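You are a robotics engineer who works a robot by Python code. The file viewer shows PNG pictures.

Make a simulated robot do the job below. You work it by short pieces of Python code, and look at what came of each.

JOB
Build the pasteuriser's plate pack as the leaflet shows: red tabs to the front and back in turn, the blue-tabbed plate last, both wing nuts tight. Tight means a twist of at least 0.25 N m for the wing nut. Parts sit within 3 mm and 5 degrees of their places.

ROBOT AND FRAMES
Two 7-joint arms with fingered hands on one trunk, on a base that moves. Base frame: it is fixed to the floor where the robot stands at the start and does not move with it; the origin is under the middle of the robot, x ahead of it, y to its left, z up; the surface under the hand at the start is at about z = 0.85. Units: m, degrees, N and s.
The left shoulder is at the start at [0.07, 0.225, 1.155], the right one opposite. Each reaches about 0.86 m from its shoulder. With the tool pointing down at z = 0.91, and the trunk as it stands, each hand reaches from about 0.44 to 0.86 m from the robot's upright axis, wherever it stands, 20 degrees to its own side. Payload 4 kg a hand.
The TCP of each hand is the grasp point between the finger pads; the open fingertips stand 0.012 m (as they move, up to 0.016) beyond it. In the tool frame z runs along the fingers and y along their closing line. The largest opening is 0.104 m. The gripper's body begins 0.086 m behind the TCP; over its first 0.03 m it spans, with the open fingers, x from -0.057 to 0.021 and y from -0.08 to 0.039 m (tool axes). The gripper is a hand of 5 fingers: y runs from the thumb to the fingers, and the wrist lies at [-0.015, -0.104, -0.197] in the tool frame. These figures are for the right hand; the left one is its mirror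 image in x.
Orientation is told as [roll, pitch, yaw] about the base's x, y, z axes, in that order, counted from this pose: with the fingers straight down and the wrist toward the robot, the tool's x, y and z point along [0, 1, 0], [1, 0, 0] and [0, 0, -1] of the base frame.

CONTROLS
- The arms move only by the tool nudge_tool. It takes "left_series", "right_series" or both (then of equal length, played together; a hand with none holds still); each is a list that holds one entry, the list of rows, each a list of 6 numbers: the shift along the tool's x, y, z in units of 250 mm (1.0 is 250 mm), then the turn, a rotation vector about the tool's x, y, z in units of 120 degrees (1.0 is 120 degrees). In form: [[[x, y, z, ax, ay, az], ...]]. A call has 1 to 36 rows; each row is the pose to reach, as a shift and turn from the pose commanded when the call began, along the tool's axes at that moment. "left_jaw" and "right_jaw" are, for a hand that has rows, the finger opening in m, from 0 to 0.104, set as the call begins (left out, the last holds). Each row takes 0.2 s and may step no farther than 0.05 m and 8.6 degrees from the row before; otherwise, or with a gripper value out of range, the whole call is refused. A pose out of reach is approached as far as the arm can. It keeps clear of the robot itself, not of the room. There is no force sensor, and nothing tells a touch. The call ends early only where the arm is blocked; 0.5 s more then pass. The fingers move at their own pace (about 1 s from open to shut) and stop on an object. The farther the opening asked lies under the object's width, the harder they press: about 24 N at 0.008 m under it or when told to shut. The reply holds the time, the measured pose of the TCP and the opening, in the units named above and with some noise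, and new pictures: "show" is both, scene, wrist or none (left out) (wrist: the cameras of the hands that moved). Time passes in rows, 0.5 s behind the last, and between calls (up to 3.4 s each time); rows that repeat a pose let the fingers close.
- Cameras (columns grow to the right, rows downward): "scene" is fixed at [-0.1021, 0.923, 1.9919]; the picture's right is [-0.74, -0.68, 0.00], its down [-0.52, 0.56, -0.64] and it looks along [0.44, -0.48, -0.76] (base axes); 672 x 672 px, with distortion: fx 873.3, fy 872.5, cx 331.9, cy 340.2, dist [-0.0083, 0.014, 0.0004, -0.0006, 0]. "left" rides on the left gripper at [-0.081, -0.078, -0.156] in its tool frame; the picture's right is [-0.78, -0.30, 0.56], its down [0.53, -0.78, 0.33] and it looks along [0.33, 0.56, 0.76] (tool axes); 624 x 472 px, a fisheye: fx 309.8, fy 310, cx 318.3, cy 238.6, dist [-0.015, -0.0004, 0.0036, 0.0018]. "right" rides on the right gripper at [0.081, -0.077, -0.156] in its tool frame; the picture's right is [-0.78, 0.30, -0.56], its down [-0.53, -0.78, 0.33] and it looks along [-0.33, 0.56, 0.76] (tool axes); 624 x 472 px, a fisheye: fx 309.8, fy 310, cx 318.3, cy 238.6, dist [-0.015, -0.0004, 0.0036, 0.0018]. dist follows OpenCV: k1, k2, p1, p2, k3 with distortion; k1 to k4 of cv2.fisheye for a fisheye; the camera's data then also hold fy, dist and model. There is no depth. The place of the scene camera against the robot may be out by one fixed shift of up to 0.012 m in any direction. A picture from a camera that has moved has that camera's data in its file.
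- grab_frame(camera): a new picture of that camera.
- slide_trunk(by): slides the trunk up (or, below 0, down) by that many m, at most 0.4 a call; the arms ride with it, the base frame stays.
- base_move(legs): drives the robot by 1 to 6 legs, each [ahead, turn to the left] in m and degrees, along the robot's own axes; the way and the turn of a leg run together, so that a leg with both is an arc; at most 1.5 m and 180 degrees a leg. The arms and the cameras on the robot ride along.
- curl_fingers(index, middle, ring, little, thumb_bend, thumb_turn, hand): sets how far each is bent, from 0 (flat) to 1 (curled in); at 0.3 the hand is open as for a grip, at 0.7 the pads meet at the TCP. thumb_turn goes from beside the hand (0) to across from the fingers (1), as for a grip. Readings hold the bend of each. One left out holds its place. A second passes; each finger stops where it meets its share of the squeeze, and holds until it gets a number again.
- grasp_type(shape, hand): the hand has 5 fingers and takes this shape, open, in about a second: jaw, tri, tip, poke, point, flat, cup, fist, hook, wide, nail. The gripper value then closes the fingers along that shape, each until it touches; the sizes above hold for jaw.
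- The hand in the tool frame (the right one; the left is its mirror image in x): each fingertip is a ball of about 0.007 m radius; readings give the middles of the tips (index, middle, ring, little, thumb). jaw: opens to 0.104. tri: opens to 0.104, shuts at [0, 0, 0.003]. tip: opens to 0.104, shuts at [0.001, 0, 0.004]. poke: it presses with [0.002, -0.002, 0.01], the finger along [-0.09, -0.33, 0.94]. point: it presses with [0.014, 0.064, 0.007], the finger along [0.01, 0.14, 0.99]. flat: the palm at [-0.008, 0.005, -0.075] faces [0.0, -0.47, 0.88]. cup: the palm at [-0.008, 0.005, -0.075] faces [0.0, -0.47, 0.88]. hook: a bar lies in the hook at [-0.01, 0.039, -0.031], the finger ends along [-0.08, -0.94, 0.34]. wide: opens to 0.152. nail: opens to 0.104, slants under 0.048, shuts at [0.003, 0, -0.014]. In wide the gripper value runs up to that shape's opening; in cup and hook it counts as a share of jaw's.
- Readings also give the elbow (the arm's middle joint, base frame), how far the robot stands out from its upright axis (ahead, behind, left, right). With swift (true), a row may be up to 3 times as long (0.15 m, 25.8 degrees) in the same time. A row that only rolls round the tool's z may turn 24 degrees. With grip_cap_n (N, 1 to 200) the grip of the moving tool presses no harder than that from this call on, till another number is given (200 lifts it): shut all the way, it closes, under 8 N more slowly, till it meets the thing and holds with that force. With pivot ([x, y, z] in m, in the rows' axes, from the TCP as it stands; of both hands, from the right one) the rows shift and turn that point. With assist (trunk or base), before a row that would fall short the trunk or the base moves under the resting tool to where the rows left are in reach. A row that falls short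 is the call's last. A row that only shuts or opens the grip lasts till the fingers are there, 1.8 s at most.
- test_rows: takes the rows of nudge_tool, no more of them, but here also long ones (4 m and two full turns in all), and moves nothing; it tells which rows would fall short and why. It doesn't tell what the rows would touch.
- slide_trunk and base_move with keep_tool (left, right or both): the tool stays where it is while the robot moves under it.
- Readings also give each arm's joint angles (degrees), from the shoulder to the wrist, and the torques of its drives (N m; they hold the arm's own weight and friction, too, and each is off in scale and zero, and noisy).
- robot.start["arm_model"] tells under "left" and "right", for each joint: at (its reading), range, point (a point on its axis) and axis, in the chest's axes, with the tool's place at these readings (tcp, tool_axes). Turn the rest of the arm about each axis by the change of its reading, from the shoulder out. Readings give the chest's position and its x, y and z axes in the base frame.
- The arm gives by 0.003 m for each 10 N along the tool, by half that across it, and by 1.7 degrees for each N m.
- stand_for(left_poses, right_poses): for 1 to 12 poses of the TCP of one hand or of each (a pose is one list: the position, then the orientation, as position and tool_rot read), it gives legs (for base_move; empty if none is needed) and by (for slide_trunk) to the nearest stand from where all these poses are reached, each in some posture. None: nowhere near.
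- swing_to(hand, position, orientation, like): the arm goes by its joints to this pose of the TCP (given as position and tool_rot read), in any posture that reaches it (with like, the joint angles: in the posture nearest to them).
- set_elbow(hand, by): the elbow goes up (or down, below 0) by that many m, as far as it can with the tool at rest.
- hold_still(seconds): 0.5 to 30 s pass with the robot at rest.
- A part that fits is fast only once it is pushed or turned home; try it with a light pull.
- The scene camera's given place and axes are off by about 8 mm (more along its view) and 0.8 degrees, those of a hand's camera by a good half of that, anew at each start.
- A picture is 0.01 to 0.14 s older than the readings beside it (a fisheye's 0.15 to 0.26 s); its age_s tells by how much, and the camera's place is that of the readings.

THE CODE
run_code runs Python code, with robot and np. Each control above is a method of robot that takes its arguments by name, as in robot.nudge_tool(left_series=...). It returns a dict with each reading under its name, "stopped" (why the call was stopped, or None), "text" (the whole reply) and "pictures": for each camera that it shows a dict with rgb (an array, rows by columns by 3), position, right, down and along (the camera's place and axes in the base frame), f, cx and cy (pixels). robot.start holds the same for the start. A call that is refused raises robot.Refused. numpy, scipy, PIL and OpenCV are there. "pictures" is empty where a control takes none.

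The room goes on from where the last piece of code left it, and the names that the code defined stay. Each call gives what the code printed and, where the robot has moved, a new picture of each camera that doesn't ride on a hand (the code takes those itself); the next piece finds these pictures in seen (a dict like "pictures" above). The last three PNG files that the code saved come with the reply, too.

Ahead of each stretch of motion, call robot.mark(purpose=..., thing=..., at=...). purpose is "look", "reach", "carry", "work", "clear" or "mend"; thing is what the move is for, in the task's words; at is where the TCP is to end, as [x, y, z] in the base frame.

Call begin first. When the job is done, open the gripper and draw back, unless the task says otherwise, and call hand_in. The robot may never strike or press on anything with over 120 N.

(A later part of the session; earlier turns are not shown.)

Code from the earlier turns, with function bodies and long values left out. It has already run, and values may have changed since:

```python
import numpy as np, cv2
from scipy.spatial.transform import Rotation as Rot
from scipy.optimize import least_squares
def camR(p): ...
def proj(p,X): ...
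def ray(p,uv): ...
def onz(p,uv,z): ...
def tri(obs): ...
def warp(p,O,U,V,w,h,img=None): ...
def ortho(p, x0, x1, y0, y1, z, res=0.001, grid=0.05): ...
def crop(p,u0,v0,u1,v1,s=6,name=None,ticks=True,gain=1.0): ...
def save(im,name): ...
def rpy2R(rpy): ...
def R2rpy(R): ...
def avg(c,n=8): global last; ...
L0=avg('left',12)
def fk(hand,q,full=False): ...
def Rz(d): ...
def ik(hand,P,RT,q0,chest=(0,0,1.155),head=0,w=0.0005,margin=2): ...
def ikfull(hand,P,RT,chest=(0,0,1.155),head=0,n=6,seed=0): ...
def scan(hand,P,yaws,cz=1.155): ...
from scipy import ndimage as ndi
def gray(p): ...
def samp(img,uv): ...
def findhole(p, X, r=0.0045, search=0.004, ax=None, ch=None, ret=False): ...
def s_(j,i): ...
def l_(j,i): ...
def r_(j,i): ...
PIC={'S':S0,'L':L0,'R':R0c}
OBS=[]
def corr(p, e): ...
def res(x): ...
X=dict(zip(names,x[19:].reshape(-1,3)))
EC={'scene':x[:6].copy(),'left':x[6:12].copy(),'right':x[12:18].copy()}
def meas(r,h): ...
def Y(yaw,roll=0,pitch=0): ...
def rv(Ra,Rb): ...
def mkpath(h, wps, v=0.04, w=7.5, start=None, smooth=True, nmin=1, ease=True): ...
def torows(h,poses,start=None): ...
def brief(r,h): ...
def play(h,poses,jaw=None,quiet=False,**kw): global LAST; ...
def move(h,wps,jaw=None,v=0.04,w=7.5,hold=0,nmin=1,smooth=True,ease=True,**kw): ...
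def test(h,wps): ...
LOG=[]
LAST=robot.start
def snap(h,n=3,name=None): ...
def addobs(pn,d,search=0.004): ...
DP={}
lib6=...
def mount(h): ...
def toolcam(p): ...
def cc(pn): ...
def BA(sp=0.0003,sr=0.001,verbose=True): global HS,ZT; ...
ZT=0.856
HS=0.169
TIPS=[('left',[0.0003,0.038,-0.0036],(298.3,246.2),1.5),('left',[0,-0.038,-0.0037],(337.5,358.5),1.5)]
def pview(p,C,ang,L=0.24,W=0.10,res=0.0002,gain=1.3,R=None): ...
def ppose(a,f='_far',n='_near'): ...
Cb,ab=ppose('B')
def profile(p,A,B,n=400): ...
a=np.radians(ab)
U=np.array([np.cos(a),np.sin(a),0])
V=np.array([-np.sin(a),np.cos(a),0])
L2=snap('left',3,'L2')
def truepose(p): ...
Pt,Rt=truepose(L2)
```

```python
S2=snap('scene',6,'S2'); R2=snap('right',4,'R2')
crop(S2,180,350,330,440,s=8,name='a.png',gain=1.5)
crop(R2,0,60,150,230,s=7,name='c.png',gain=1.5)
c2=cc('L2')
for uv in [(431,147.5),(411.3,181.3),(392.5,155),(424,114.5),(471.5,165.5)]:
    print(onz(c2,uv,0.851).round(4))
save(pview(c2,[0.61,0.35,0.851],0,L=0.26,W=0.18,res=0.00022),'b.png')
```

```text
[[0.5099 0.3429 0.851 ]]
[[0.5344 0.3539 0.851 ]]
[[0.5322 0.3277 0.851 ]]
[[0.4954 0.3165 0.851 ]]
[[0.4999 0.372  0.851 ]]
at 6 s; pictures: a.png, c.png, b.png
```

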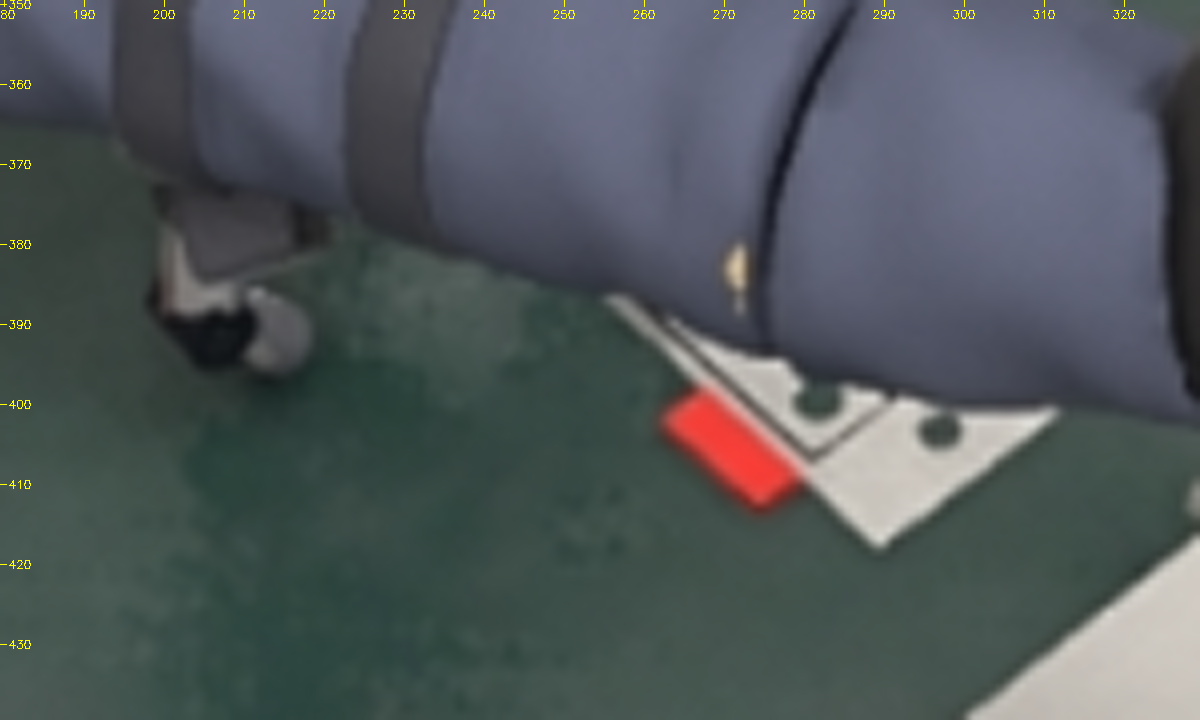

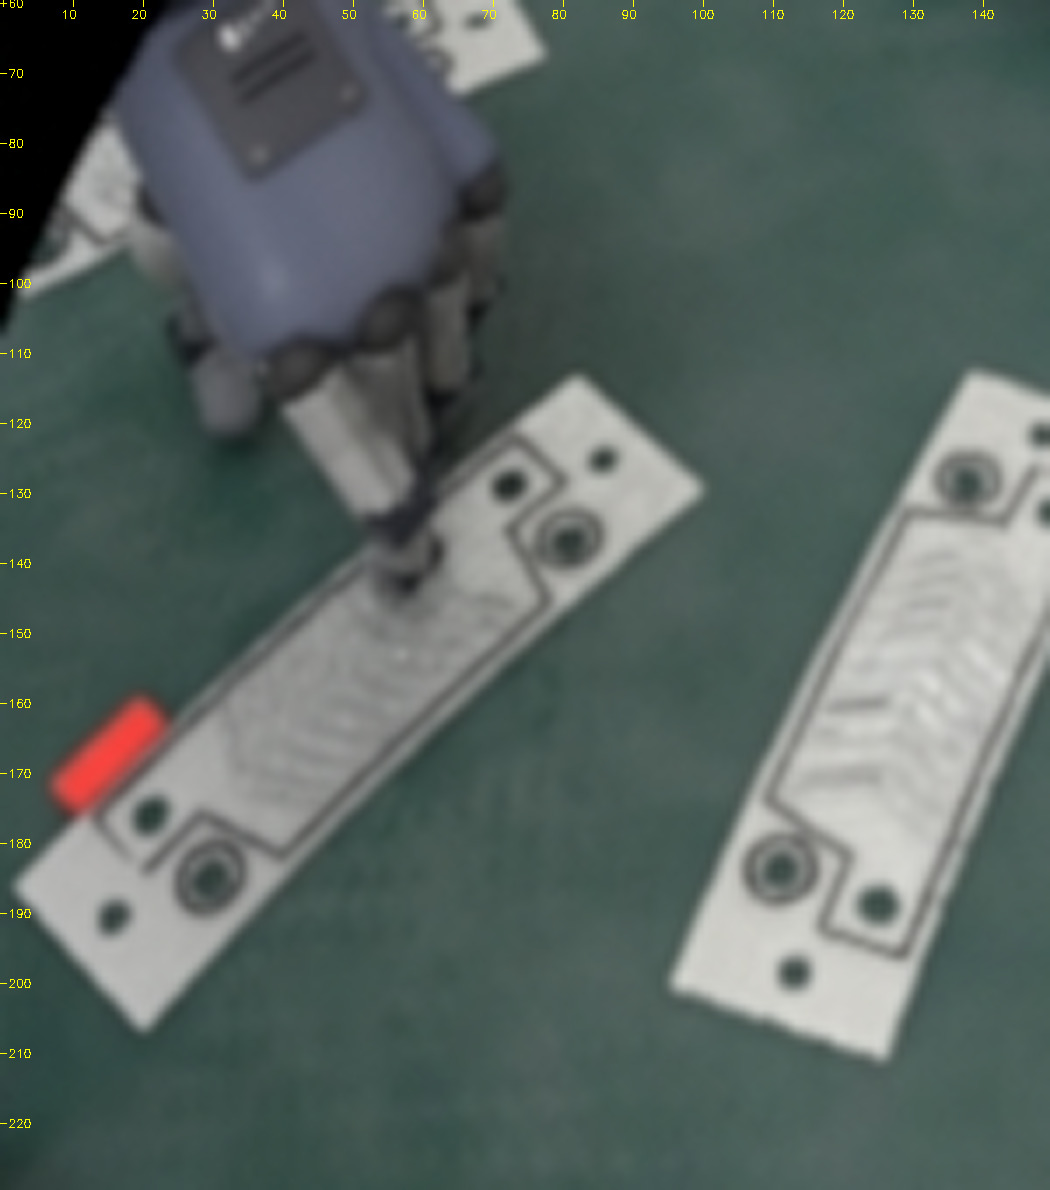

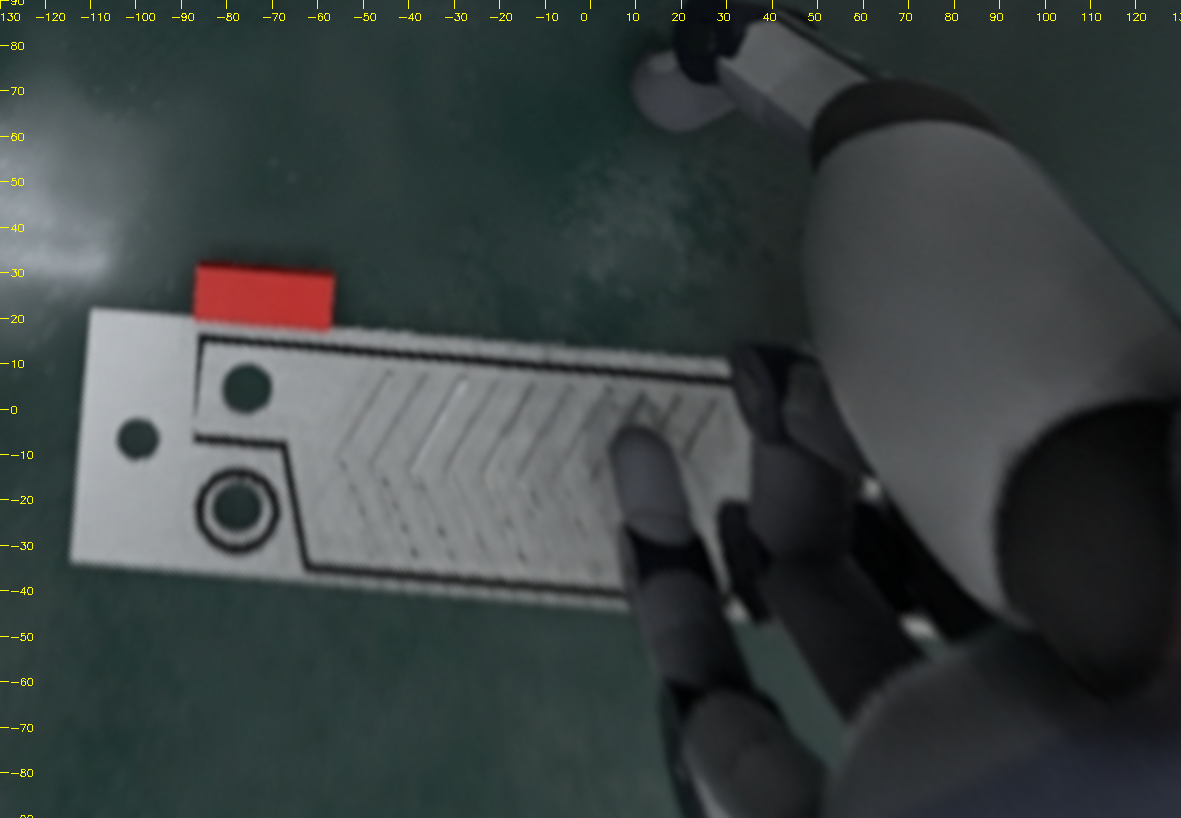

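```python
print(LOG[-1]['text'])
st=(np.array([0.617,0.388,0.925]),Y(-94.2))
ps=mkpath('left',[((0.6195,0.3859,0.875),Y(-94.4)),((0.6195,0.3859,0.851),Y(-94.4))],v=0.018,start=st)
print(np.round(torows('left',ps,st),4))
for r in LOG: print(r['chest position'],r['trunk travel left (down, up)'],r['robot x, y, heading'],r['right_position'])
```

```text
time: 5.8
left_position: [0.619, 0.3844, 0.8568]
left_tool_rot: [0.2, -0.4, -94.5]
left_finger_gap: 0.0615
left_shape: nail
left_bend: [0.5, 0.93, 0.95, 0.96, 0.38, 1.0]
left_fingertips: [[-0.0001, 0.037, -0.0039], [0.0087, -0.004, -0.0472], [0.025, -0.0071, -0.0555], [0.0363, -0.0085, -0.062], [-0.0002, -0.0377, -0.0038]]
left_joint angles: [73.0, 29.0, -35.6, 15.7, 77.1, -101.4, -111.3]
left_joint torques: [8.77, 2.12, 1.89, 4.31, -0.09, 0.02, -0.25]
left_elbow: [0.3552, 0.3747, 1.0853]
right_position: [0.4928, -0.0271, 1.1692]
right_tool_rot: [0.0, -0.1, 0.0]
right_finger_gap: 0.1035
right_shape: jaw
right_bend: [0.3, 0.3, 0.3, 0.3, 0.3, 0.97]
right_fingertips: [[0.0059, 0.0579, 0.0034], [-0.0109, 0.059, 0.0038], [-0.0274, 0.0585, -0.0002], [-0.043, 0.0566, -0.0188], [0.0, -0.0592, 0.0018]]
right_joint angles: [97.6, 17.7, -59.0, 104.0, 65.4, -115.1, 73.1]
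right_joint torques: [13.3, 1.62, 7.95, -0.64, -0.92, 0.27, 0.05]
right_elbow: [0.3868, -0.3107, 1.2088]
left joints allow a turn about the tool's z of: [0.0, -190.0]
trunk travel left (down, up): [-0.65, 0.29]
robot x, y, heading: [0.0006, -0.0007, -0.1]
stands out: [0.69, 0.27, 0.547, 0.38]
chest position: [-0.0024, -0.0011, 1.155]
chest axes: [[1.0, 0.0, 0.0013], [0.0, 1.0, 0.0009], [-0.0013, -0.0009, 1.0]]
[[0.003  0.0022 0.0353 0.     0.     0.0003]
 [0.0075 0.0054 0.0995 0.     0.     0.0008]
 [0.0102 0.0073 0.1639 0.     0.     0.0014]
 [0.0106 0.0076 0.2283 0.     0.     0.0017]
 [0.0106 0.0076 0.2734 0.     0.     0.0017]
 [0.0106 0.0076 0.296  0.     0.     0.0017]]
[0.0008, 0.0003, 1.1548] [-0.65, 0.29] [0.0006, -0.0007, -0.1] [0.4943, -0.0267, 1.1691]
[0.0008, 0.0004, 1.1548] [-0.65, 0.29] [0.0006, -0.0007, -0.1] [0.4945, -0.0264, 1.169]
[-0.0024, -0.0011, 1.155] [-0.65, 0.29] [0.0006, -0.0007, -0.1] [0.4928, -0.0271, 1.1692]
at 6 s; pictures: none, as the robot has not moved
```

```python
def newpts(pref,C,ang,z=None):
    a=np.radians(ang); U=np.array([np.cos(a),np.sin(a),0]); V=np.array([-np.sin(a),np.cos(a),0]); C=np.array(C,float)
    for n,(u,v) in {'near':(-.085,0),'far':(.085,0),'pn':(-.062,.013),'pf':(.062,.013)}.items(): X[pref+'_'+n]=C+u*U+v*V
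newpts('B2',[0.5946,0.336,ZT],-4.7)
addobs('L2',['B2_near','B2_pn','C_near','C_pn']); addobs('S2',['B2_near','fr_rb','fr_rf','fr_lb','fr_lf']); addobs('R2',['B2_near','B2_far','B2_pn','B2_pf','C_near','C_far','C_pn','C_pf','D_far','E_far','D_pf'])
BA()
Cb,ab=ppose('B2'); print('\n',Cb,ab)
Pt,Rt=truepose(L2); print([ (Pt+Rt@np.array(f)).round(4) for f in [LAST['left_fingertips'][0],LAST['left_fingertips'][4]]])
```

```text
L2 B2_near [431.07 148.34] r 4.56 con 90 d [0.3 0.  0. ] e 0.05 True
L2 B2_pn [411.99 181.78] r 5.47 con 83 d [0.3 0.1 0. ] e 0.07 True
L2 C_near [266.91 125.72] r 4.3 con 48 d [ 0.5 -3.6  0. ] e 0.1 True
L2 C_pn [248.23 139.67] r 4.58 con 39 d [ 0.1 -3.7  0. ] e 0.27 True
S2 B2_near [297.03 403.54] r 4.33 con 63 d [0.1 2.1 0. ] e 0.11 True
S2 fr_rb [351.16 419.22] r 5.15 con 102 d [-0.  -0.1  0. ] e 0.06 True
S2 fr_rf [363.29 429.37] r 5.06 con 101 d [ 0.  -0.2  0. ] e 0.08 True
S2 fr_lb [290.18 467.77] r 5.17 con 75 d [ 0.  -0.2  0. ] e 0.06 True
S2 fr_lf [302.24 478.95] r 5.19 con 76 d [-0.  -0.1  0. ] e 0.07 True
R2 B2_near [ 15.79 190.59] r 4.07 con 53 d [0.3 2.3 0. ] e 0.08 True
R2 B2_far [ 85.69 125.26] r 3.66 con 50 d [1.7 2.9 0. ] e 0.08 True
R2 B2_pn [ 21.06 176.05] r 4.72 con 56 d [0.3 2.5 0. ] e 0.11 True
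R2 B2_pf [ 72.29 128.96] r 4.59 con 57 d [1.5 2.9 0. ] e 0.09 True
R2 C_near [113.01 198.54] r 3.87 con 62 d [0.5 0.2 0. ] e 0.03 True
R2 C_far [148.51 121.75] r 3.69 con 51 d [1.5 0.7 0. ] e 0.14 True
R2 C_pn [125.02 188.84] r 4.94 con 64 d [0.6 0.1 0. ] e 0.13 True
R2 C_pf [150.15 132.81] r 4.56 con 56 d [1.3 0.4 0. ] e 0.06 True
R2 D_far [248.11 374.05] r 3.49 con 82 d [ 0.1 -1.   0. ] e 0.06 True
R2 E_far [317.4  426.33] r 3.35 con 59 d [ 0.1 -1.1  0. ] e 0.08 True
R2 D_pf [249.07 390.44] r 4.47 con 90 d [ 0.2 -1.   0. ] e 0.05 True
rms 0.57 max 2.5 ZT 0.8516 +- 0.0016 HS 0.1701 +- 0.0004
scene [ 0.0117 -0.0026 -0.0032  0.0051 -0.011   0.0055] [0.0034 0.0019 0.0033 0.0012 0.0025 0.0028]
left [-0.0028 -0.      0.0039  0.0031  0.0114 -0.0001] [0.0007 0.0008 0.0013 0.0023 0.0018 0.0028]
right [ 0.0042  0.0037  0.0047 -0.0006  0.0093 -0.002 ] [0.0017 0.0012 0.0014 0.0024 0.0024 0.0029]
L [ 0.06  0.08  0.11  0.21 -0.67  0.91]
L1 [-0.74 -0.31 -0.01  0.86  0.4  -0.37]
L2 [ 0.24  0.25 -0.11 -1.63  0.36 -0.35]
R [ 0.39  0.05 -0.4   0.44  0.51 -0.11]
R2 [-0.3  -0.02  0.57 -0.47 -0.29  0.03]
A_far [0.7704 0.4937 0.8515]; A_near [0.6098 0.5496 0.8515]; A_pf [0.753  0.5134 0.8516]; A_pn [0.6359 0.5542 0.8516]; B2_near [0.5101 0.3443 0.8515]; B2_pn [0.5339 0.3554 0.8516]; B_far [0.7052 0.3786 0.8516]; B_near [0.5355 0.3916 0.8517]; B_pf [0.6833 0.3933 0.8516]; B_pn [0.5595 0.4029 0.8516]; C_far [0.7638 0.2408 0.8517]; C_near [0.601  0.1913 0.8516]; C_pf [0.7457 0.2216 0.8516]; C_pn [0.6269 0.1853 0.8517]; D_far [ 0.4684 -0.1296  0.864 ]; D_near [ 0.2987 -0.1184  0.8638]; D_pf [ 0.4446 -0.141   0.8639]; E_far [ 0.4259 -0.2832  0.864 ]; E_pf [ 0.4021 -0.2953  0.8638]; F_l [0.2822 0.3881 0.8515]; F_r [0.2708 0.2183 0.8516]; P_near [0.3282 0.5985 0.8602]; fr_lb [0.4049 0.4635 0.9104];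 fr_lf [0.3789 0.4652 0.9104]; fr_rb [0.3966 0.3398 0.9104]; fr_rf [0.3707 0.3416 0.9103]; tips res [ 0.4  0.4 -0.2 -1.6]

 [0.59468475 0.33666552 0.8509631 ] -5.151928671629621
[array([0.6161, 0.3471, 0.8607]), array([0.622 , 0.4216, 0.86  ])]
at 6 s; pictures: none, as the robot has not moved
```

```python
lib7 = r'''
def plate_model(kind='red',us=(-1,1)):
    # plate frame: u along, tab at u=-0.06 on the +v side, w up. Each entry: point, outward normal (toward the dark side)
    M=[]
    for u in np.arange(-0.094,0.095,0.003):
        if not(-0.079<u<-0.041) or kind=='press': M.append(([u,0.028,0],[0,1,0],0))
        M.append(([u,-0.028,0],[0,-1,0],0))
    for v in np.arange(-0.024,0.025,0.003):
        M.append(([-0.098,v,0],[-1,0,0],0)); M.append(([0.098,v,0],[1,0,0],0))
    hs=[(-0.085,0,0.0045,1),(0.085,0,0.0045,1)]+([(-0.062,0.013,0.0055,2),(0.062,0.013,0.0055,2)] if kind=='red' else [])
    for a,b,r,k in hs:
        for t in np.linspace(0,2*np.pi,16,endpoint=False): M.append(([a+r*np.cos(t),b+r*np.sin(t),0],[-np.cos(t),-np.sin(t),0],k))
    return np.array([m[0] for m in M]),np.array([m[1] for m in M],float),np.array([m[2] for m in M])
def fitplate(views,C,R,dof=(0,1,5),kind='red',search=(0.004,0.002,0.0012,0.001),thr=12,draw=None,prior=None,ch=None):
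    # views: list of (camera, keep(model points, pixels) -> bool)
    Mp,Mn,Mk=plate_model(kind); C=np.array(C,float); R=np.array(R,float); dof=list(dof)
    sps=[ndi.spline_filter(gray(p) if ch is None else np.asarray(p['rgb'],np.float32)[...,ch],3) for p,k in views]
    for s in search:
        ob=[]
        for (p,keep),sp in zip(views,sps):
            W=C+Mp@R.T; N=Mn@R.T; uv=proj(p,W); H,Wd=sp.shape
            ok=(uv[:,0]>3)&(uv[:,0]<Wd-4)&(uv[:,1]>3)&(uv[:,1]<H-4)
            if keep is not None: ok&=keep(Mp,uv)
            ts=np.linspace(-s-0.0008,s+0.0008,61); Q=W[ok][:,None]+N[ok][:,None]*ts[None,:,None]; q=proj(p,Q.reshape(-1,3))
            v=ndi.map_coordinates(sp,[q[:,1],q[:,0]],order=3,prefilter=False,mode='nearest').reshape(-1,61)
            pxs=np.linalg.norm(q.reshape(-1,61,2)[:,1]-q.reshape(-1,61,2)[:,0],axis=1)
            d=-np.gradient(v,axis=1)/pxs[:,None]; j=np.argmax(d[:,2:-2],1)+2; ii=np.arange(len(j))
            a,b,c=d[ii,j-1],d[ii,j],d[ii,j+1]; good=(b>thr)&(b>=a)&(b>=c); off=0.5*(a-c)/np.minimum(a-2*b+c,-1e-9)
            t=ts[j]+np.clip(off,-1,1)*(ts[1]-ts[0]); e=proj(p,W[ok]+N[ok]*t[:,None])
            T=np.cross(Mn[ok],[0,0,1])@R.T; tt=proj(p,W[ok]+T*1e-4)-uv[ok]; nn=np.c_[tt[:,1],-tt[:,0]]; nn/=np.linalg.norm(nn,axis=1)[:,None]
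            ob.append((p,Mp[ok][good],Mn[ok][good],Mk[ok][good],e[good],nn[good]))
        def pose(x):
            z=np.zeros(6); z[dof]=x[:len(dof)]; return C+z[:3],Rot.from_rotvec(z[3:]).as_matrix()@R
        def res(x):
            c,r=pose(x); b=x[len(dof):]
            return np.concatenate([((proj(p,c+(m+n*b[k][:,None])@r.T)-e)*nn).sum(1) for p,m,n,k,e,nn in ob]+[b/0.002])
        so=least_squares(res,np.zeros(len(dof)+3),loss='cauchy',f_scale=0.3 if s<0.0015 else 1.0,x_scale=0.001); C,R=pose(so.x)
    J=so.jac; sd=np.sqrt(np.diag(np.linalg.pinv(J.T@J)))*max(np.median(abs(so.fun))*1.5,0.1)
    info=dict(n=len(so.fun),med=float(np.median(abs(so.fun)).round(2)),sd=(sd[:len(dof)]*1000).round(2),bias=(so.x[len(dof):]*1000).round(2))
    if draw:
        p,m,n,k,e,nn=ob[0]; lo=np.maximum(e.min(0)-25,0).astype(int); hi=np.minimum(e.max(0)+25,[p['rgb'].shape[1],p['rgb'].shape[0]]).astype(int); sc=int(np.clip(1100//max(hi-lo),2,8))
        im=crop(p,lo[0],lo[1],hi[0],hi[1],s=sc,gain=1.3)
        for a in proj(p,C+Mp@R.T): cv2.circle(im,tuple(int(z) for z in (a-lo+.5)*sc),1,(255,0,255),-1)
        for a in e: cv2.circle(im,tuple(int(z) for z in (a-lo+.5)*sc),2,(0,255,0),1)
        save(im,draw)
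    return C,R,info
def ang(R): return np.degrees(np.arctan2(R[1,0],R[0,0]))
def nothand(M,uv):
    # left camera, nail or tip shape: right of the hand's outline
    lim=np.interp(uv[:,1],[0,175,180,200,235,255,275,300,335,345,400,472],[0,0,245,285,318,316,295,295,300,362,355,180])
    return uv[:,0]>lim
'''
open('lib7.py','w').write(lib7); exec(lib7)
print(onz(cc('R2'),[o[2] for o in OBS if o[:2]==('R2','B2_far')][0],ZT))
for vs in [[(cc('L2'),nothand)],[(cc('R2'),None)]]:
    C,R,info=fitplate(vs,[0.5946,0.3372,ZT],Rz(-4.7),draw='a.png' if vs[0][1] else 'b.png'); print(C.round(4),ang(R),info)
C,R,info=fitplate([(cc('L2'),nothand)],[0.5946,0.3372,ZT],Rz(-4.7),dof=range(6)); print(C.round(4),Rot.from_matrix(R).as_euler('xyz',degrees=True),info)
C,R,info=fitplate([(cc('L1'),nothand)],[0.6203,0.385,ZT],Rz(-4.4),dof=range(6)); print(C.round(4),Rot.from_matrix(R).as_euler('xyz',degrees=True),info)
```

```text
[[0.67982135 0.33066855 0.85159677]]
[0.5949 0.3372 0.8516] -4.74492424688505 {'n': 122, 'med': 0.16, 'sd': array([0.05, 0.05, 0.97]), 'bias': array([ 0.06, -0.01,  0.07])}
[0.595  0.3376 0.8516] -4.596293691393485 {'n': 205, 'med': 0.1, 'sd': array([0.04, 0.03, 0.52]), 'bias': array([0.78, 0.66, 0.8 ])}
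[0.5923 0.3273 0.8361] [-0.84232669  6.47684352 -8.55147757] {'n': 123, 'med': 0.25, 'sd': array([ 0.31,  1.22,  1.65, 10.57, 10.42,  6.55]), 'bias': array([ 0.59, -0.12, -0.18])}
[0.6202 0.3853 0.8528] [-0.67434489 -0.47462505 -4.38533379] {'n': 128, 'med': 0.06, 'sd': array([0.02, 0.13, 0.41, 3.05, 1.94, 0.71]), 'bias': array([-0.05, -0.04,  0.11])}
at 6 s; pictures: a.png, b.png
```

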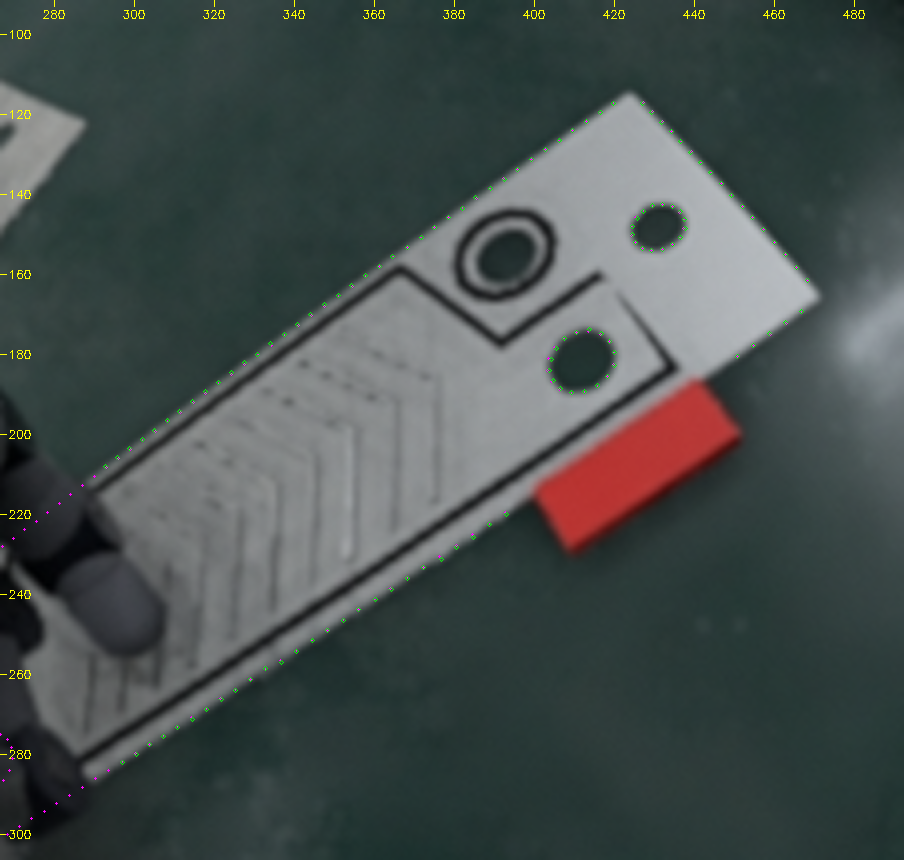

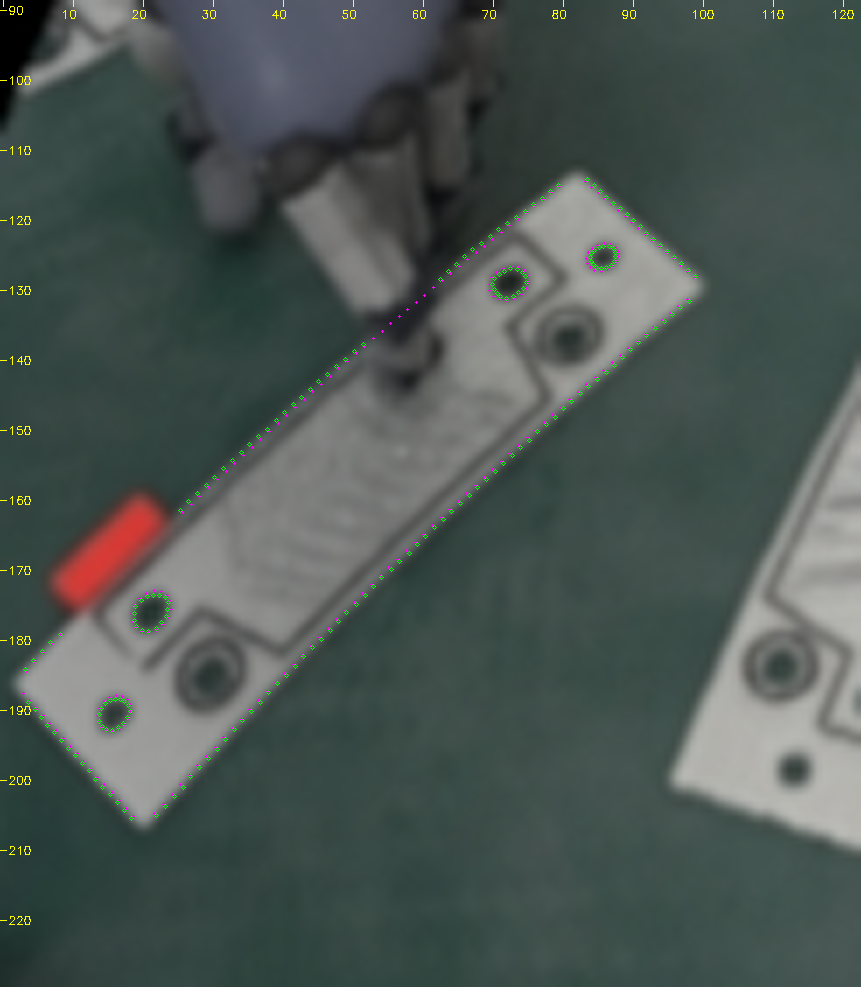

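```python
robot.mark(purpose='mend',thing='first red-tabbed plate',at=[0.594,0.3374,0.852])
r=move('left',[((0.619,0.385,0.872),Y(-94.5)),((0.606,0.361,0.880),Y(-94.6)),((0.594,0.3374,0.872),Y(-94.7)),((0.594,0.3374,0.862),Y(-94.7))],v=0.02,jaw=0.066)
L3=snap('left',3,'L3')
Pt,Rt=truepose(L3); print(Pt.round(4),R2rpy(Rt).round(2))
C,R,info=fitplate([(cc(L3),nothand)],[0.5949,0.3372,ZT],Rz(-4.7),search=(0.002,0.0012,0.001)); print(C.round(4),ang(R),info,'in tool',(Rt.T@(C-Pt)).round(4))
crop(L3,230,150,520,400,s=4,name='b.png',gain=1.3)
```

```text
left t 7.5 pos [0.5945 0.3386 0.8621] rot [-0.1, -0.1, -94.5] err mm [0.5 1.2 0.1] deg [-0.09  0.11  0.2 ] gap 0.0661 stopped None
   q [57.9, 36.3, -31.9, 50.5, 83.9, -101.5, -90.3] tq [11.2, 5.55, 6.23, 6.27, 0.54, -0.04, -0.16] elbow [0.3113, 0.4114, 1.0225]
   bend [0.46, 0.93, 0.95, 0.96, 0.4, 1.0] tips [[0.0002, 0.04, 0.0], [0.0087, -0.004, -0.0472], [0.025, -0.0071, -0.0555], [0.0363, -0.0085, -0.062], [0.0001, -0.0414, -0.0014]]
[0.5938 0.3379 0.8618] [-1.200e-01 -2.000e-02 -9.456e+01]
[0.5955 0.3448 0.8516] -1.299258679194144 {'n': 7, 'med': 0.02, 'sd': array([ 0.23,  1.57, 20.34]), 'bias': array([-0.16, -0.16,  0.  ])} in tool [ 0.0012 -0.007   0.0102]
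at 7 s; pictures: scene, b.png
```

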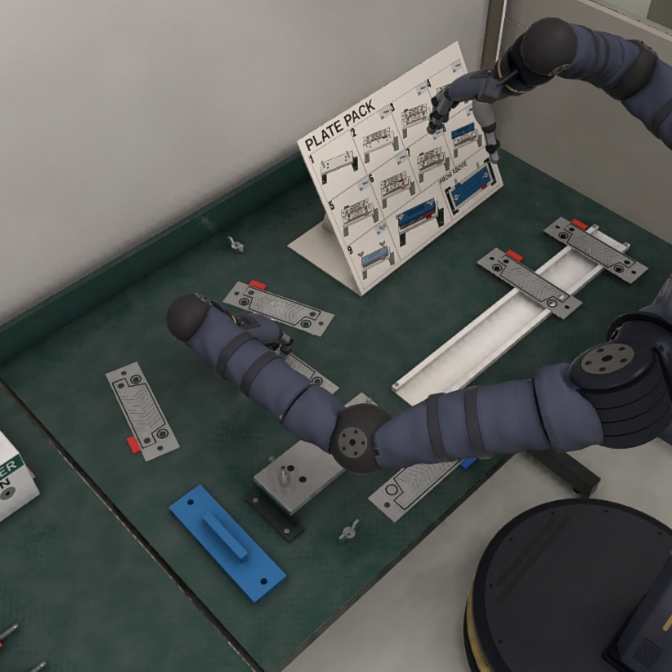

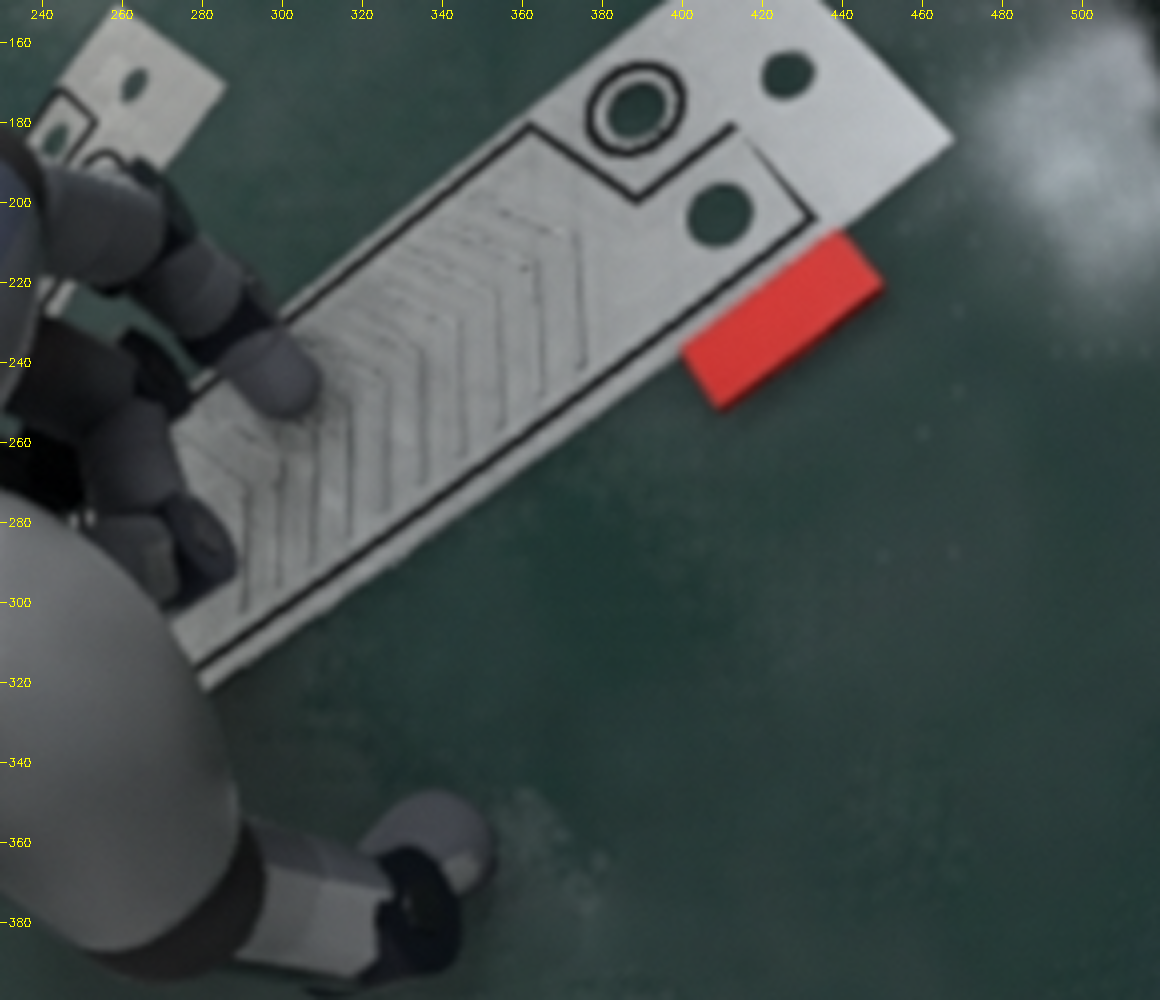

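```python
c3=cc(L3); R3=snap('right',4,'R3')
h=onz(c3,(426.5,168.2),ZT)[0]; pn=onz(c3,(409.3,203),ZT)[0]; print(h,pn)
d=pn-h; a=np.degrees(np.arctan2(d[1],d[0])-np.arctan2(0.013,0.023)); print(a)
C0=h+Rz(a)@[0.085,0,0]
C,R,info=fitplate([(c3,nothand)],C0,Rz(a),search=(0.002,0.0012,0.001),draw='a.png'); print(C.round(4),ang(R),info,'in tool',(Rt.T@(C-Pt)).round(4))
C2,R2_,info=fitplate([(cc(R3),None)],C,R,search=(0.003,0.002,0.001),draw='b.png'); print(C2.round(4),ang(R2_),info)
C2,R2_,info=fitplate([(c3,nothand),(cc(R3),None)],C,R,dof=range(6),search=(0.0012,0.001)); print(C2.round(4),Rot.from_matrix(R2_).as_euler('xyz',degrees=True),info)
print(LAST['text'])
```

```text
[0.49464871 0.30341438 0.85159677] [0.51756431 0.31591834 0.85159677]
-0.8566677920453922
[0.5797 0.3029 0.8516] -0.2310487325398385 {'n': 117, 'med': 0.09, 'sd': array([0.02, 0.02, 0.43]), 'bias': array([-0.08,  0.03,  0.02])} in tool [-0.0112  0.036   0.0102]
[0.5803 0.3013 0.8516] -0.24001249069202324 {'n': 202, 'med': 0.11, 'sd': array([0.05, 0.04, 0.6 ]), 'bias': array([0.38, 0.59, 0.64])}
[0.5801 0.302  0.8505] [ 0.76335344 -0.06217283 -0.25026486] {'n': 307, 'med': 0.13, 'sd': array([0.05, 0.03, 0.04, 1.45, 0.81, 0.5 ]), 'bias': array([0.44, 0.31, 0.43])}
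time: 7.5
left_position: [0.5945, 0.3386, 0.8621]
left_tool_rot: [-0.1, -0.1, -94.5]
left_finger_gap: 0.0661
left_shape: nail
left_bend: [0.46, 0.93, 0.95, 0.96, 0.4, 1.0]
left_fingertips: [[0.0002, 0.04, 0.0], [0.0087, -0.004, -0.0472], [0.025, -0.0071, -0.0555], [0.0363, -0.0085, -0.062], [0.0001, -0.0414, -0.0014]]
left_joint angles: [57.9, 36.3, -31.9, 50.5, 83.9, -101.5, -90.3]
left_joint torques: [11.2, 5.55, 6.23, 6.27, 0.54, -0.04, -0.16]
left_elbow: [0.3113, 0.4114, 1.0225]
right_position: [0.4963, -0.0266, 1.1699]
right_tool_rot: [0.0, 0.0, 0.0]
right_finger_gap: 0.1035
right_shape: jaw
right_bend: [0.3, 0.3, 0.3, 0.3, 0.3, 0.97]
right_fingertips: [[0.0059, 0.0579, 0.0034], [-0.0109, 0.059, 0.0038], [-0.0274, 0.0585, -0.0002], [-0.043, 0.0566, -0.0188], [0.0, -0.0592, 0.0018]]
right_joint angles: [97.6, 17.6, -59.0, 103.9, 65.5, -115.2, 73.0]
right_joint torques: [14.01, 1.23, 8.24, -0.86, -0.86, 0.24, -0.01]
right_elbow: [0.3838, -0.307, 1.2077]
left joints allow a turn about the tool's z of: [40.0, -170.0]
trunk travel left (down, up): [-0.65, 0.29]
robot x, y, heading: [0.0006, -0.0007, -0.1]
stands out: [0.658, 0.27, 0.495, 0.379]
chest position: [0.0011, -0.001, 1.1541]
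chest axes: [[1.0, 0.0, -0.0003], [0.0, 1.0, -0.0001], [0.0003, 0.0001, 1.0]]
at 7 s; pictures: a.png, b.png
```

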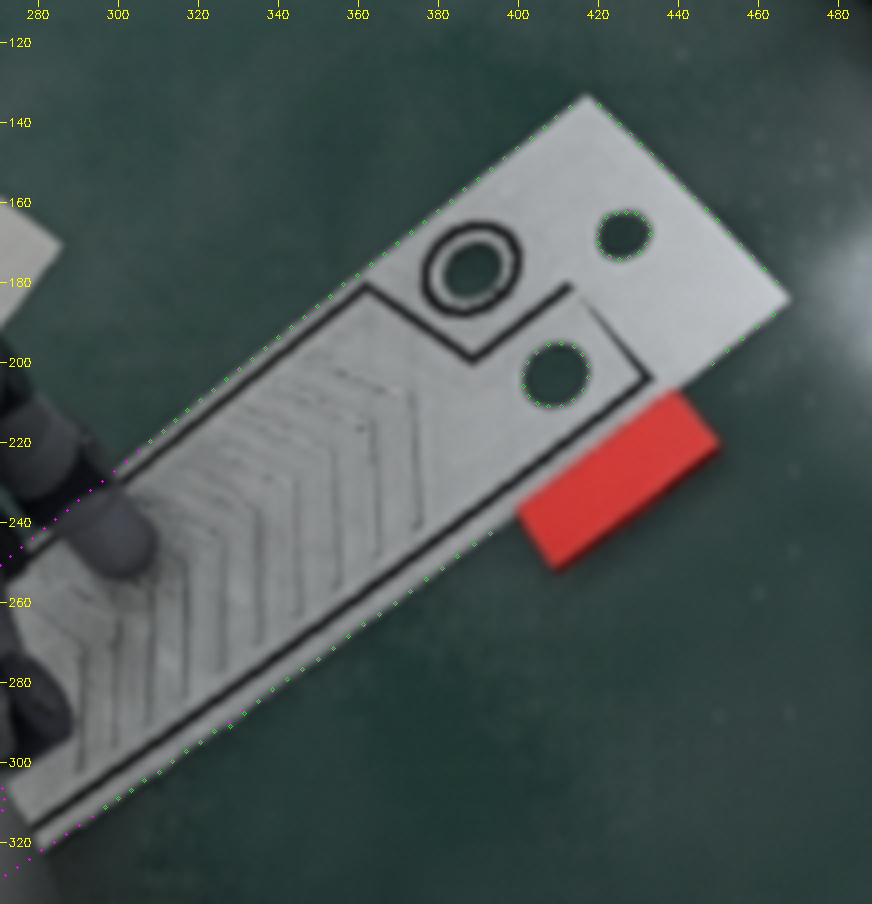

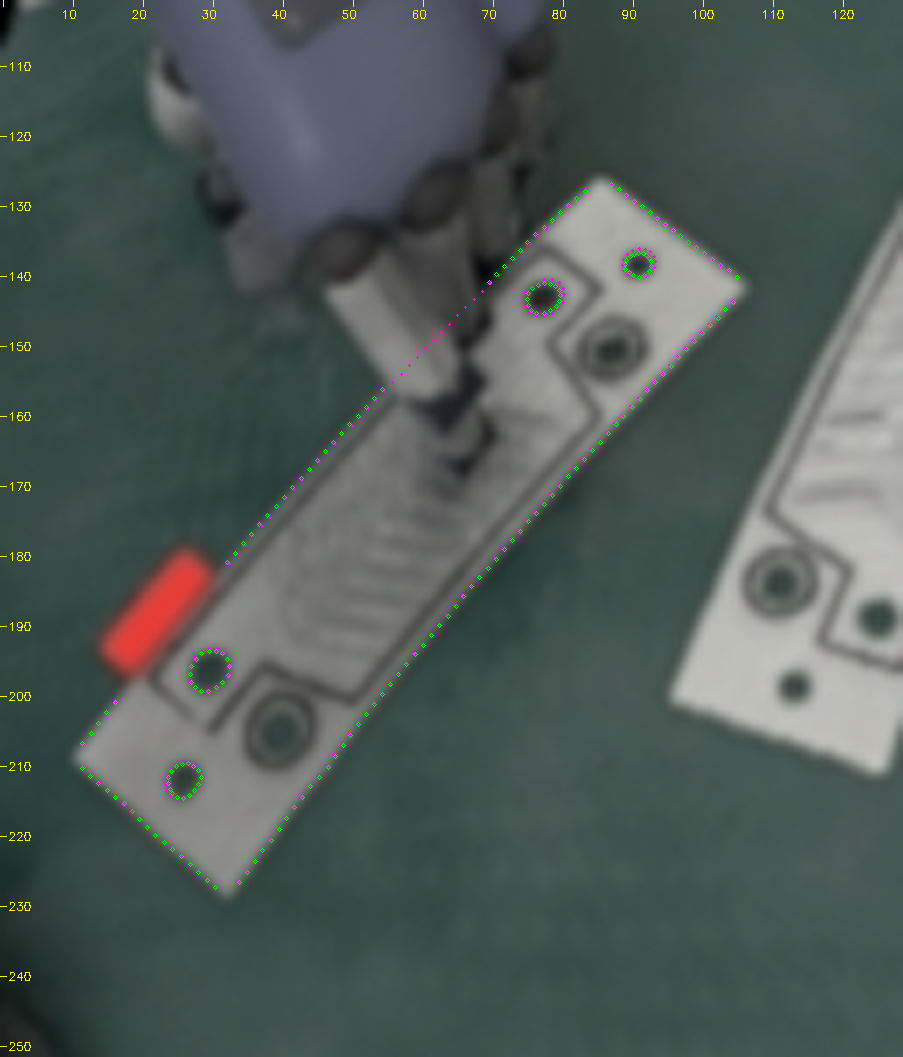

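```python
def look_plate(C0,a0,name=None,z=None,kind='red',n=2,search=(0.002,0.0012,0.001),draw='a.png',keep=None):
    p=snap('left',n,name); Pt,Rt=truepose(p)
    C,R,info=fitplate([(cc(p),keep or nothand)],C0,Rz(a0),search=search,draw=draw,kind=kind)
    print('TCP',Pt.round(4),R2rpy(Rt).round(2),'plate',C.round(4),round(ang(R),2),info,'in tool',(Rt.T@(C-Pt)).round(4)); return p,C,R,info
robot.mark(purpose='mend',thing='first red-tabbed plate',at=[0.579,0.3027,0.885])
r=move('left',[((0.594,0.3374,0.890),Y(-94.7))],v=0.01)
p,C,R,info=look_plate([0.5797,0.3029,ZT],-0.23,'L4')
if info['n']>80 and np.linalg.norm(C-[0.5797,0.3029,ZT])<0.002:
    r=move('left',[((0.583,0.311,0.890),Y(-91.5)),((0.579,0.3027,0.880),Y(-90.2)),((0.579,0.3027,0.872),Y(-90.2))],v=0.012)
    p,C,R,info=look_plate([0.5797,0.3029,ZT],-0.23,'L5')
crop(p,230,130,520,420,s=4,name='b.png',gain=1.3)
```

```text
left t 8.5 pos [0.5948 0.338  0.8899] rot [0.0, 0.0, -94.5] err mm [ 0.8  0.6 -0.1] deg [0.  0.  0.2] gap 0.0661 stopped None
   q [59.8, 36.8, -31.2, 52.5, 84.4, -104.0, -87.5] tq [11.1, 5.2, 6.45, 6.1, 0.61, -0.17, -0.07] elbow [0.3109, 0.4138, 1.0341]
   bend [0.46, 0.93, 0.95, 0.96, 0.4, 1.0] tips [[0.0002, 0.04, 0.0], [0.0087, -0.004, -0.0472], [0.025, -0.0071, -0.0555], [0.0363, -0.0085, -0.062], [0.0001, -0.0414, -0.0014]]
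TCP [0.5945 0.3378 0.89  ] [-6.000e-02  1.000e-02 -9.452e+01] plate [0.5803 0.3014 0.8516] -0.27 {'n': 126, 'med': 0.1, 'sd': array([0.03, 0.02, 0.43]), 'bias': array([ 0.32, -0.01,  0.02])} in tool [-0.0113  0.0374  0.0384]
left t 9.9 pos [0.5791 0.3028 0.8723] rot [0.0, 0.1, -90.3] err mm [0.1 0.1 0.3] deg [ 0.1 -0.  -0.1] gap 0.0661 stopped None
   q [52.2, 37.8, -29.2, 64.9, 84.8, -98.8, -77.3] tq [10.27, 6.03, 7.19, 6.25, 0.58, 0.13, -0.18] elbow [0.2909, 0.4227, 1.0061]
   bend [0.46, 0.93, 0.95, 0.96, 0.4, 1.0] tips [[0.0002, 0.04, 0.0], [0.0087, -0.004, -0.0472], [0.025, -0.0071, -0.0555], [0.0363, -0.0085, -0.062], [0.0001, -0.0414, -0.0014]]
TCP [0.5792 0.3033 0.8715] [-5.000e-02  2.100e-01 -9.043e+01] plate [0.5804 0.3041 0.8516] -0.23 {'n': 110, 'med': 0.09, 'sd': array([0.02, 0.02, 0.38]), 'bias': array([-0.54, -0.03,  0.24])} in tool [ 0.0012 -0.0007  0.0199]
at 10 s; pictures: scene, a.png, b.png
```

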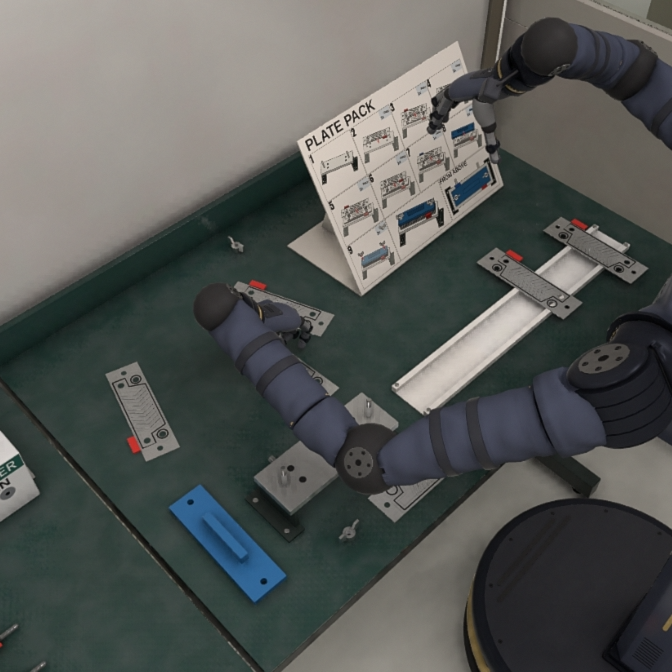

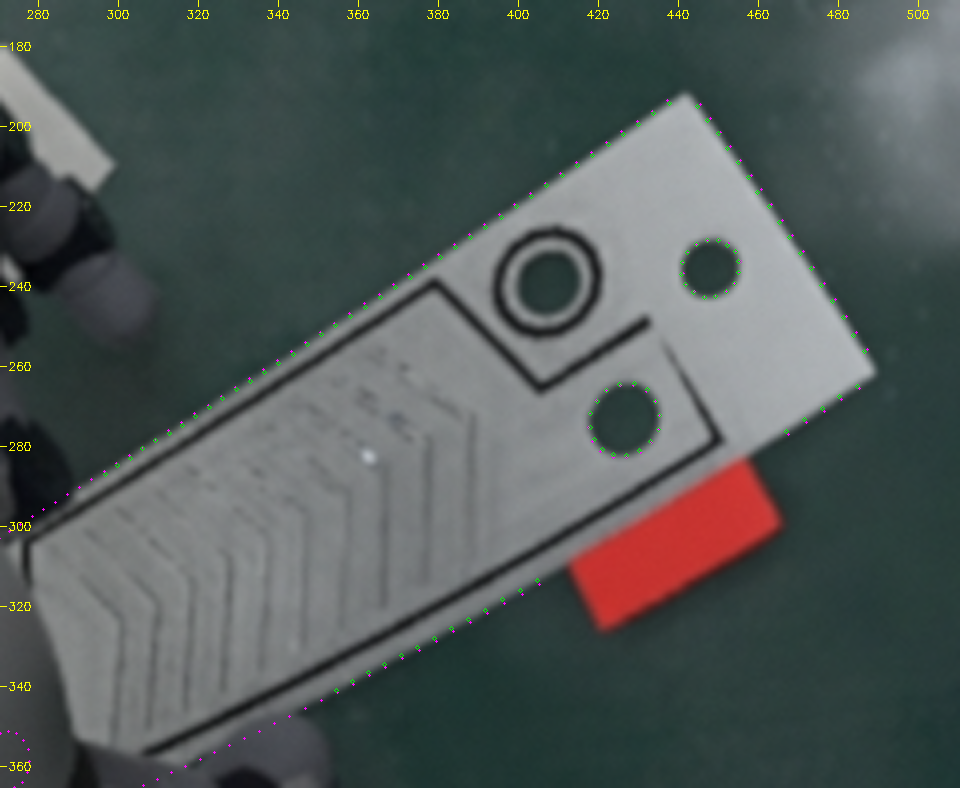

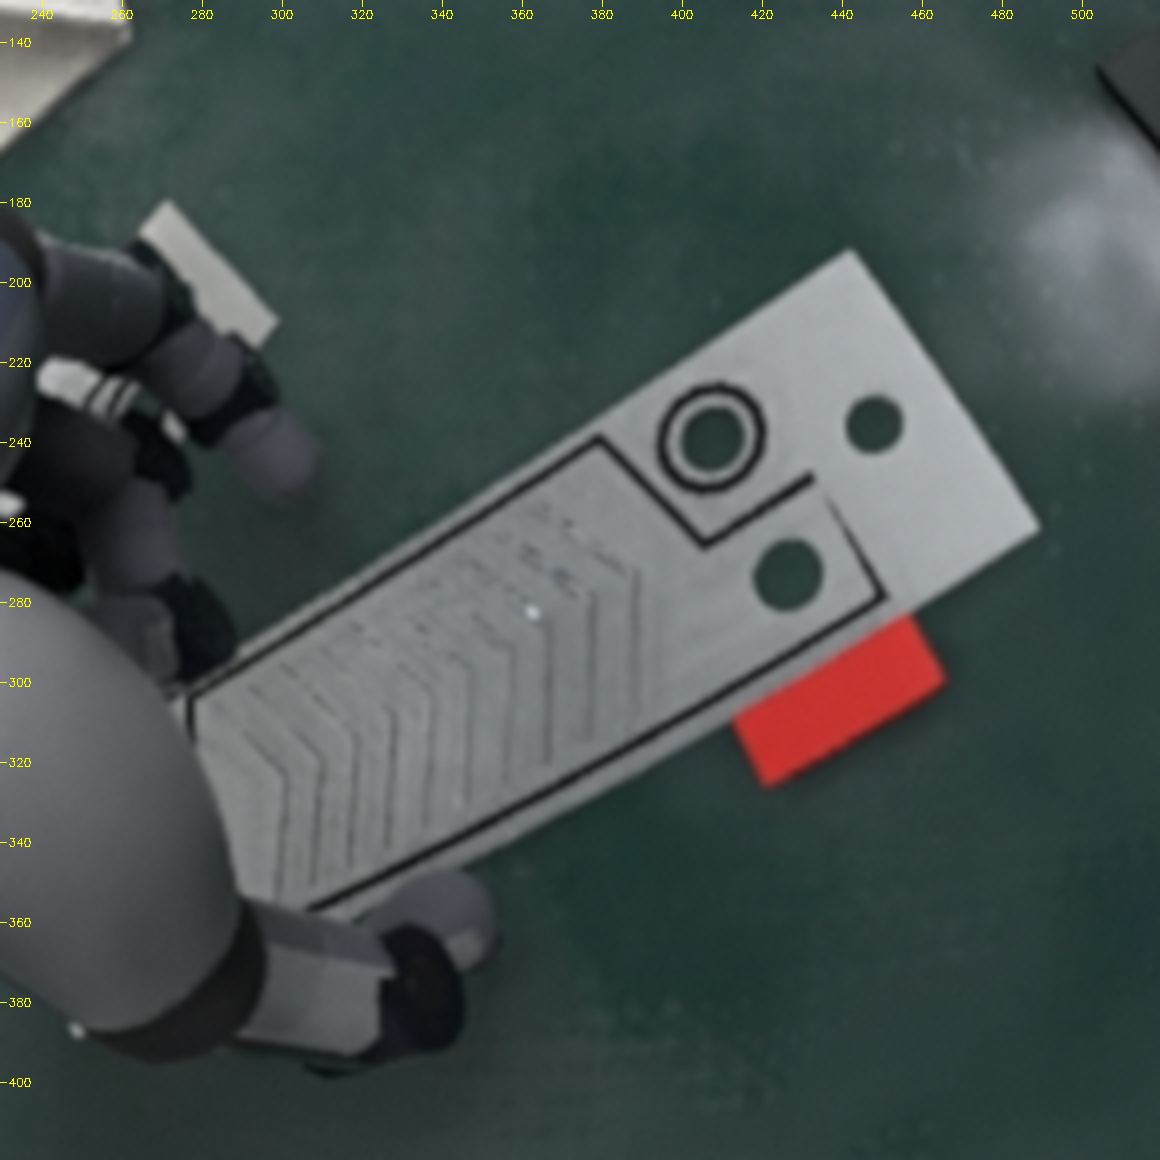

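```python
p,C,R,info=look_plate([0.5797,0.3029,ZT],-0.23,'L5b',draw=None)
print(p['age_s'],PIC['L5']['age_s'],p['position'],PIC['L5']['position'],np.abs(p['rgb']-PIC['L5']['rgb']).mean())
for i in range(3):
    r=robot.grab_frame(camera='left'); q=r['pictures']['left']; q['cam']='left'; print(q['age_s'],q['position'],fitplate([(cc(q),nothand)],C,R,search=(0.002,0.001))[0].round(4))
```

```text
TCP [0.5792 0.3032 0.8716] [-5.000e-02  1.900e-01 -9.041e+01] plate [0.5804 0.304  0.8516] -0.23 {'n': 110, 'med': 0.11, 'sd': array([0.03, 0.03, 0.48]), 'bias': array([-0.54, -0.03,  0.2 ])} in tool [ 0.0012 -0.0007  0.02  ]
0.231 0.231 [0.498  0.3804 1.0266] [0.498  0.3804 1.0266] 5.6820145
0.231 [0.498  0.3804 1.0266] [0.5804 0.304  0.8516]
0.231 [0.498  0.3804 1.0266] [0.5804 0.3041 0.8516]
0.231 [0.498  0.3804 1.0266] [0.5804 0.304  0.8516]
at 10 s; pictures: none, as the robot has not moved
```

```python
robot.mark(purpose='reach',thing='first red-tabbed plate',at=[0.579,0.3025,0.848])
r=move('left',[((0.579,0.3025,0.859),Y(-90.2))],v=0.005,jaw=0.052,hold=1)
p,C,R,info=look_plate([0.5800,0.3027,ZT],-0.23,'L6',draw=None)
crop(p,260,210,400,400,s=6,name='b.png',gain=1.6)
R6=snap('right',3,'R6'); crop(R6,10,110,110,230,s=9,name='a.png',gain=1.5)
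```

```text
left t 11.2 pos [0.5786 0.3015 0.8592] rot [0.0, 0.0, -90.4] err mm [-0.4 -1.   0.2] deg [ 0.   0.  -0.2] gap 0.0527 stopped None
   q [51.1, 37.5, -29.4, 64.1, 84.3, -97.7, -78.5] tq [10.0, 7.09, 7.28, 6.83, 0.59, 0.06, -0.12] elbow [0.29, 0.4169, 0.9983]
   bend [0.61, 0.94, 0.96, 0.97, 0.38, 1.0] tips [[-0.0007, 0.0288, -0.0105], [0.0091, -0.0038, -0.0485], [0.025, -0.0085, -0.0571], [0.0357, -0.0087, -0.0631], [-0.0012, -0.0286, -0.011]]
TCP [0.5791 0.3023 0.859 ] [ 7.000e-02  1.700e-01 -9.044e+01] plate [0.5802 0.302  0.8516] -0.29 {'n': 106, 'med': 0.07, 'sd': array([0.01, 0.02, 0.3 ]), 'bias': array([-0.01, -0.09, -0.01])} in tool [0.0011 0.0003 0.0074]
at 11 s; pictures: scene, b.png, a.png
```

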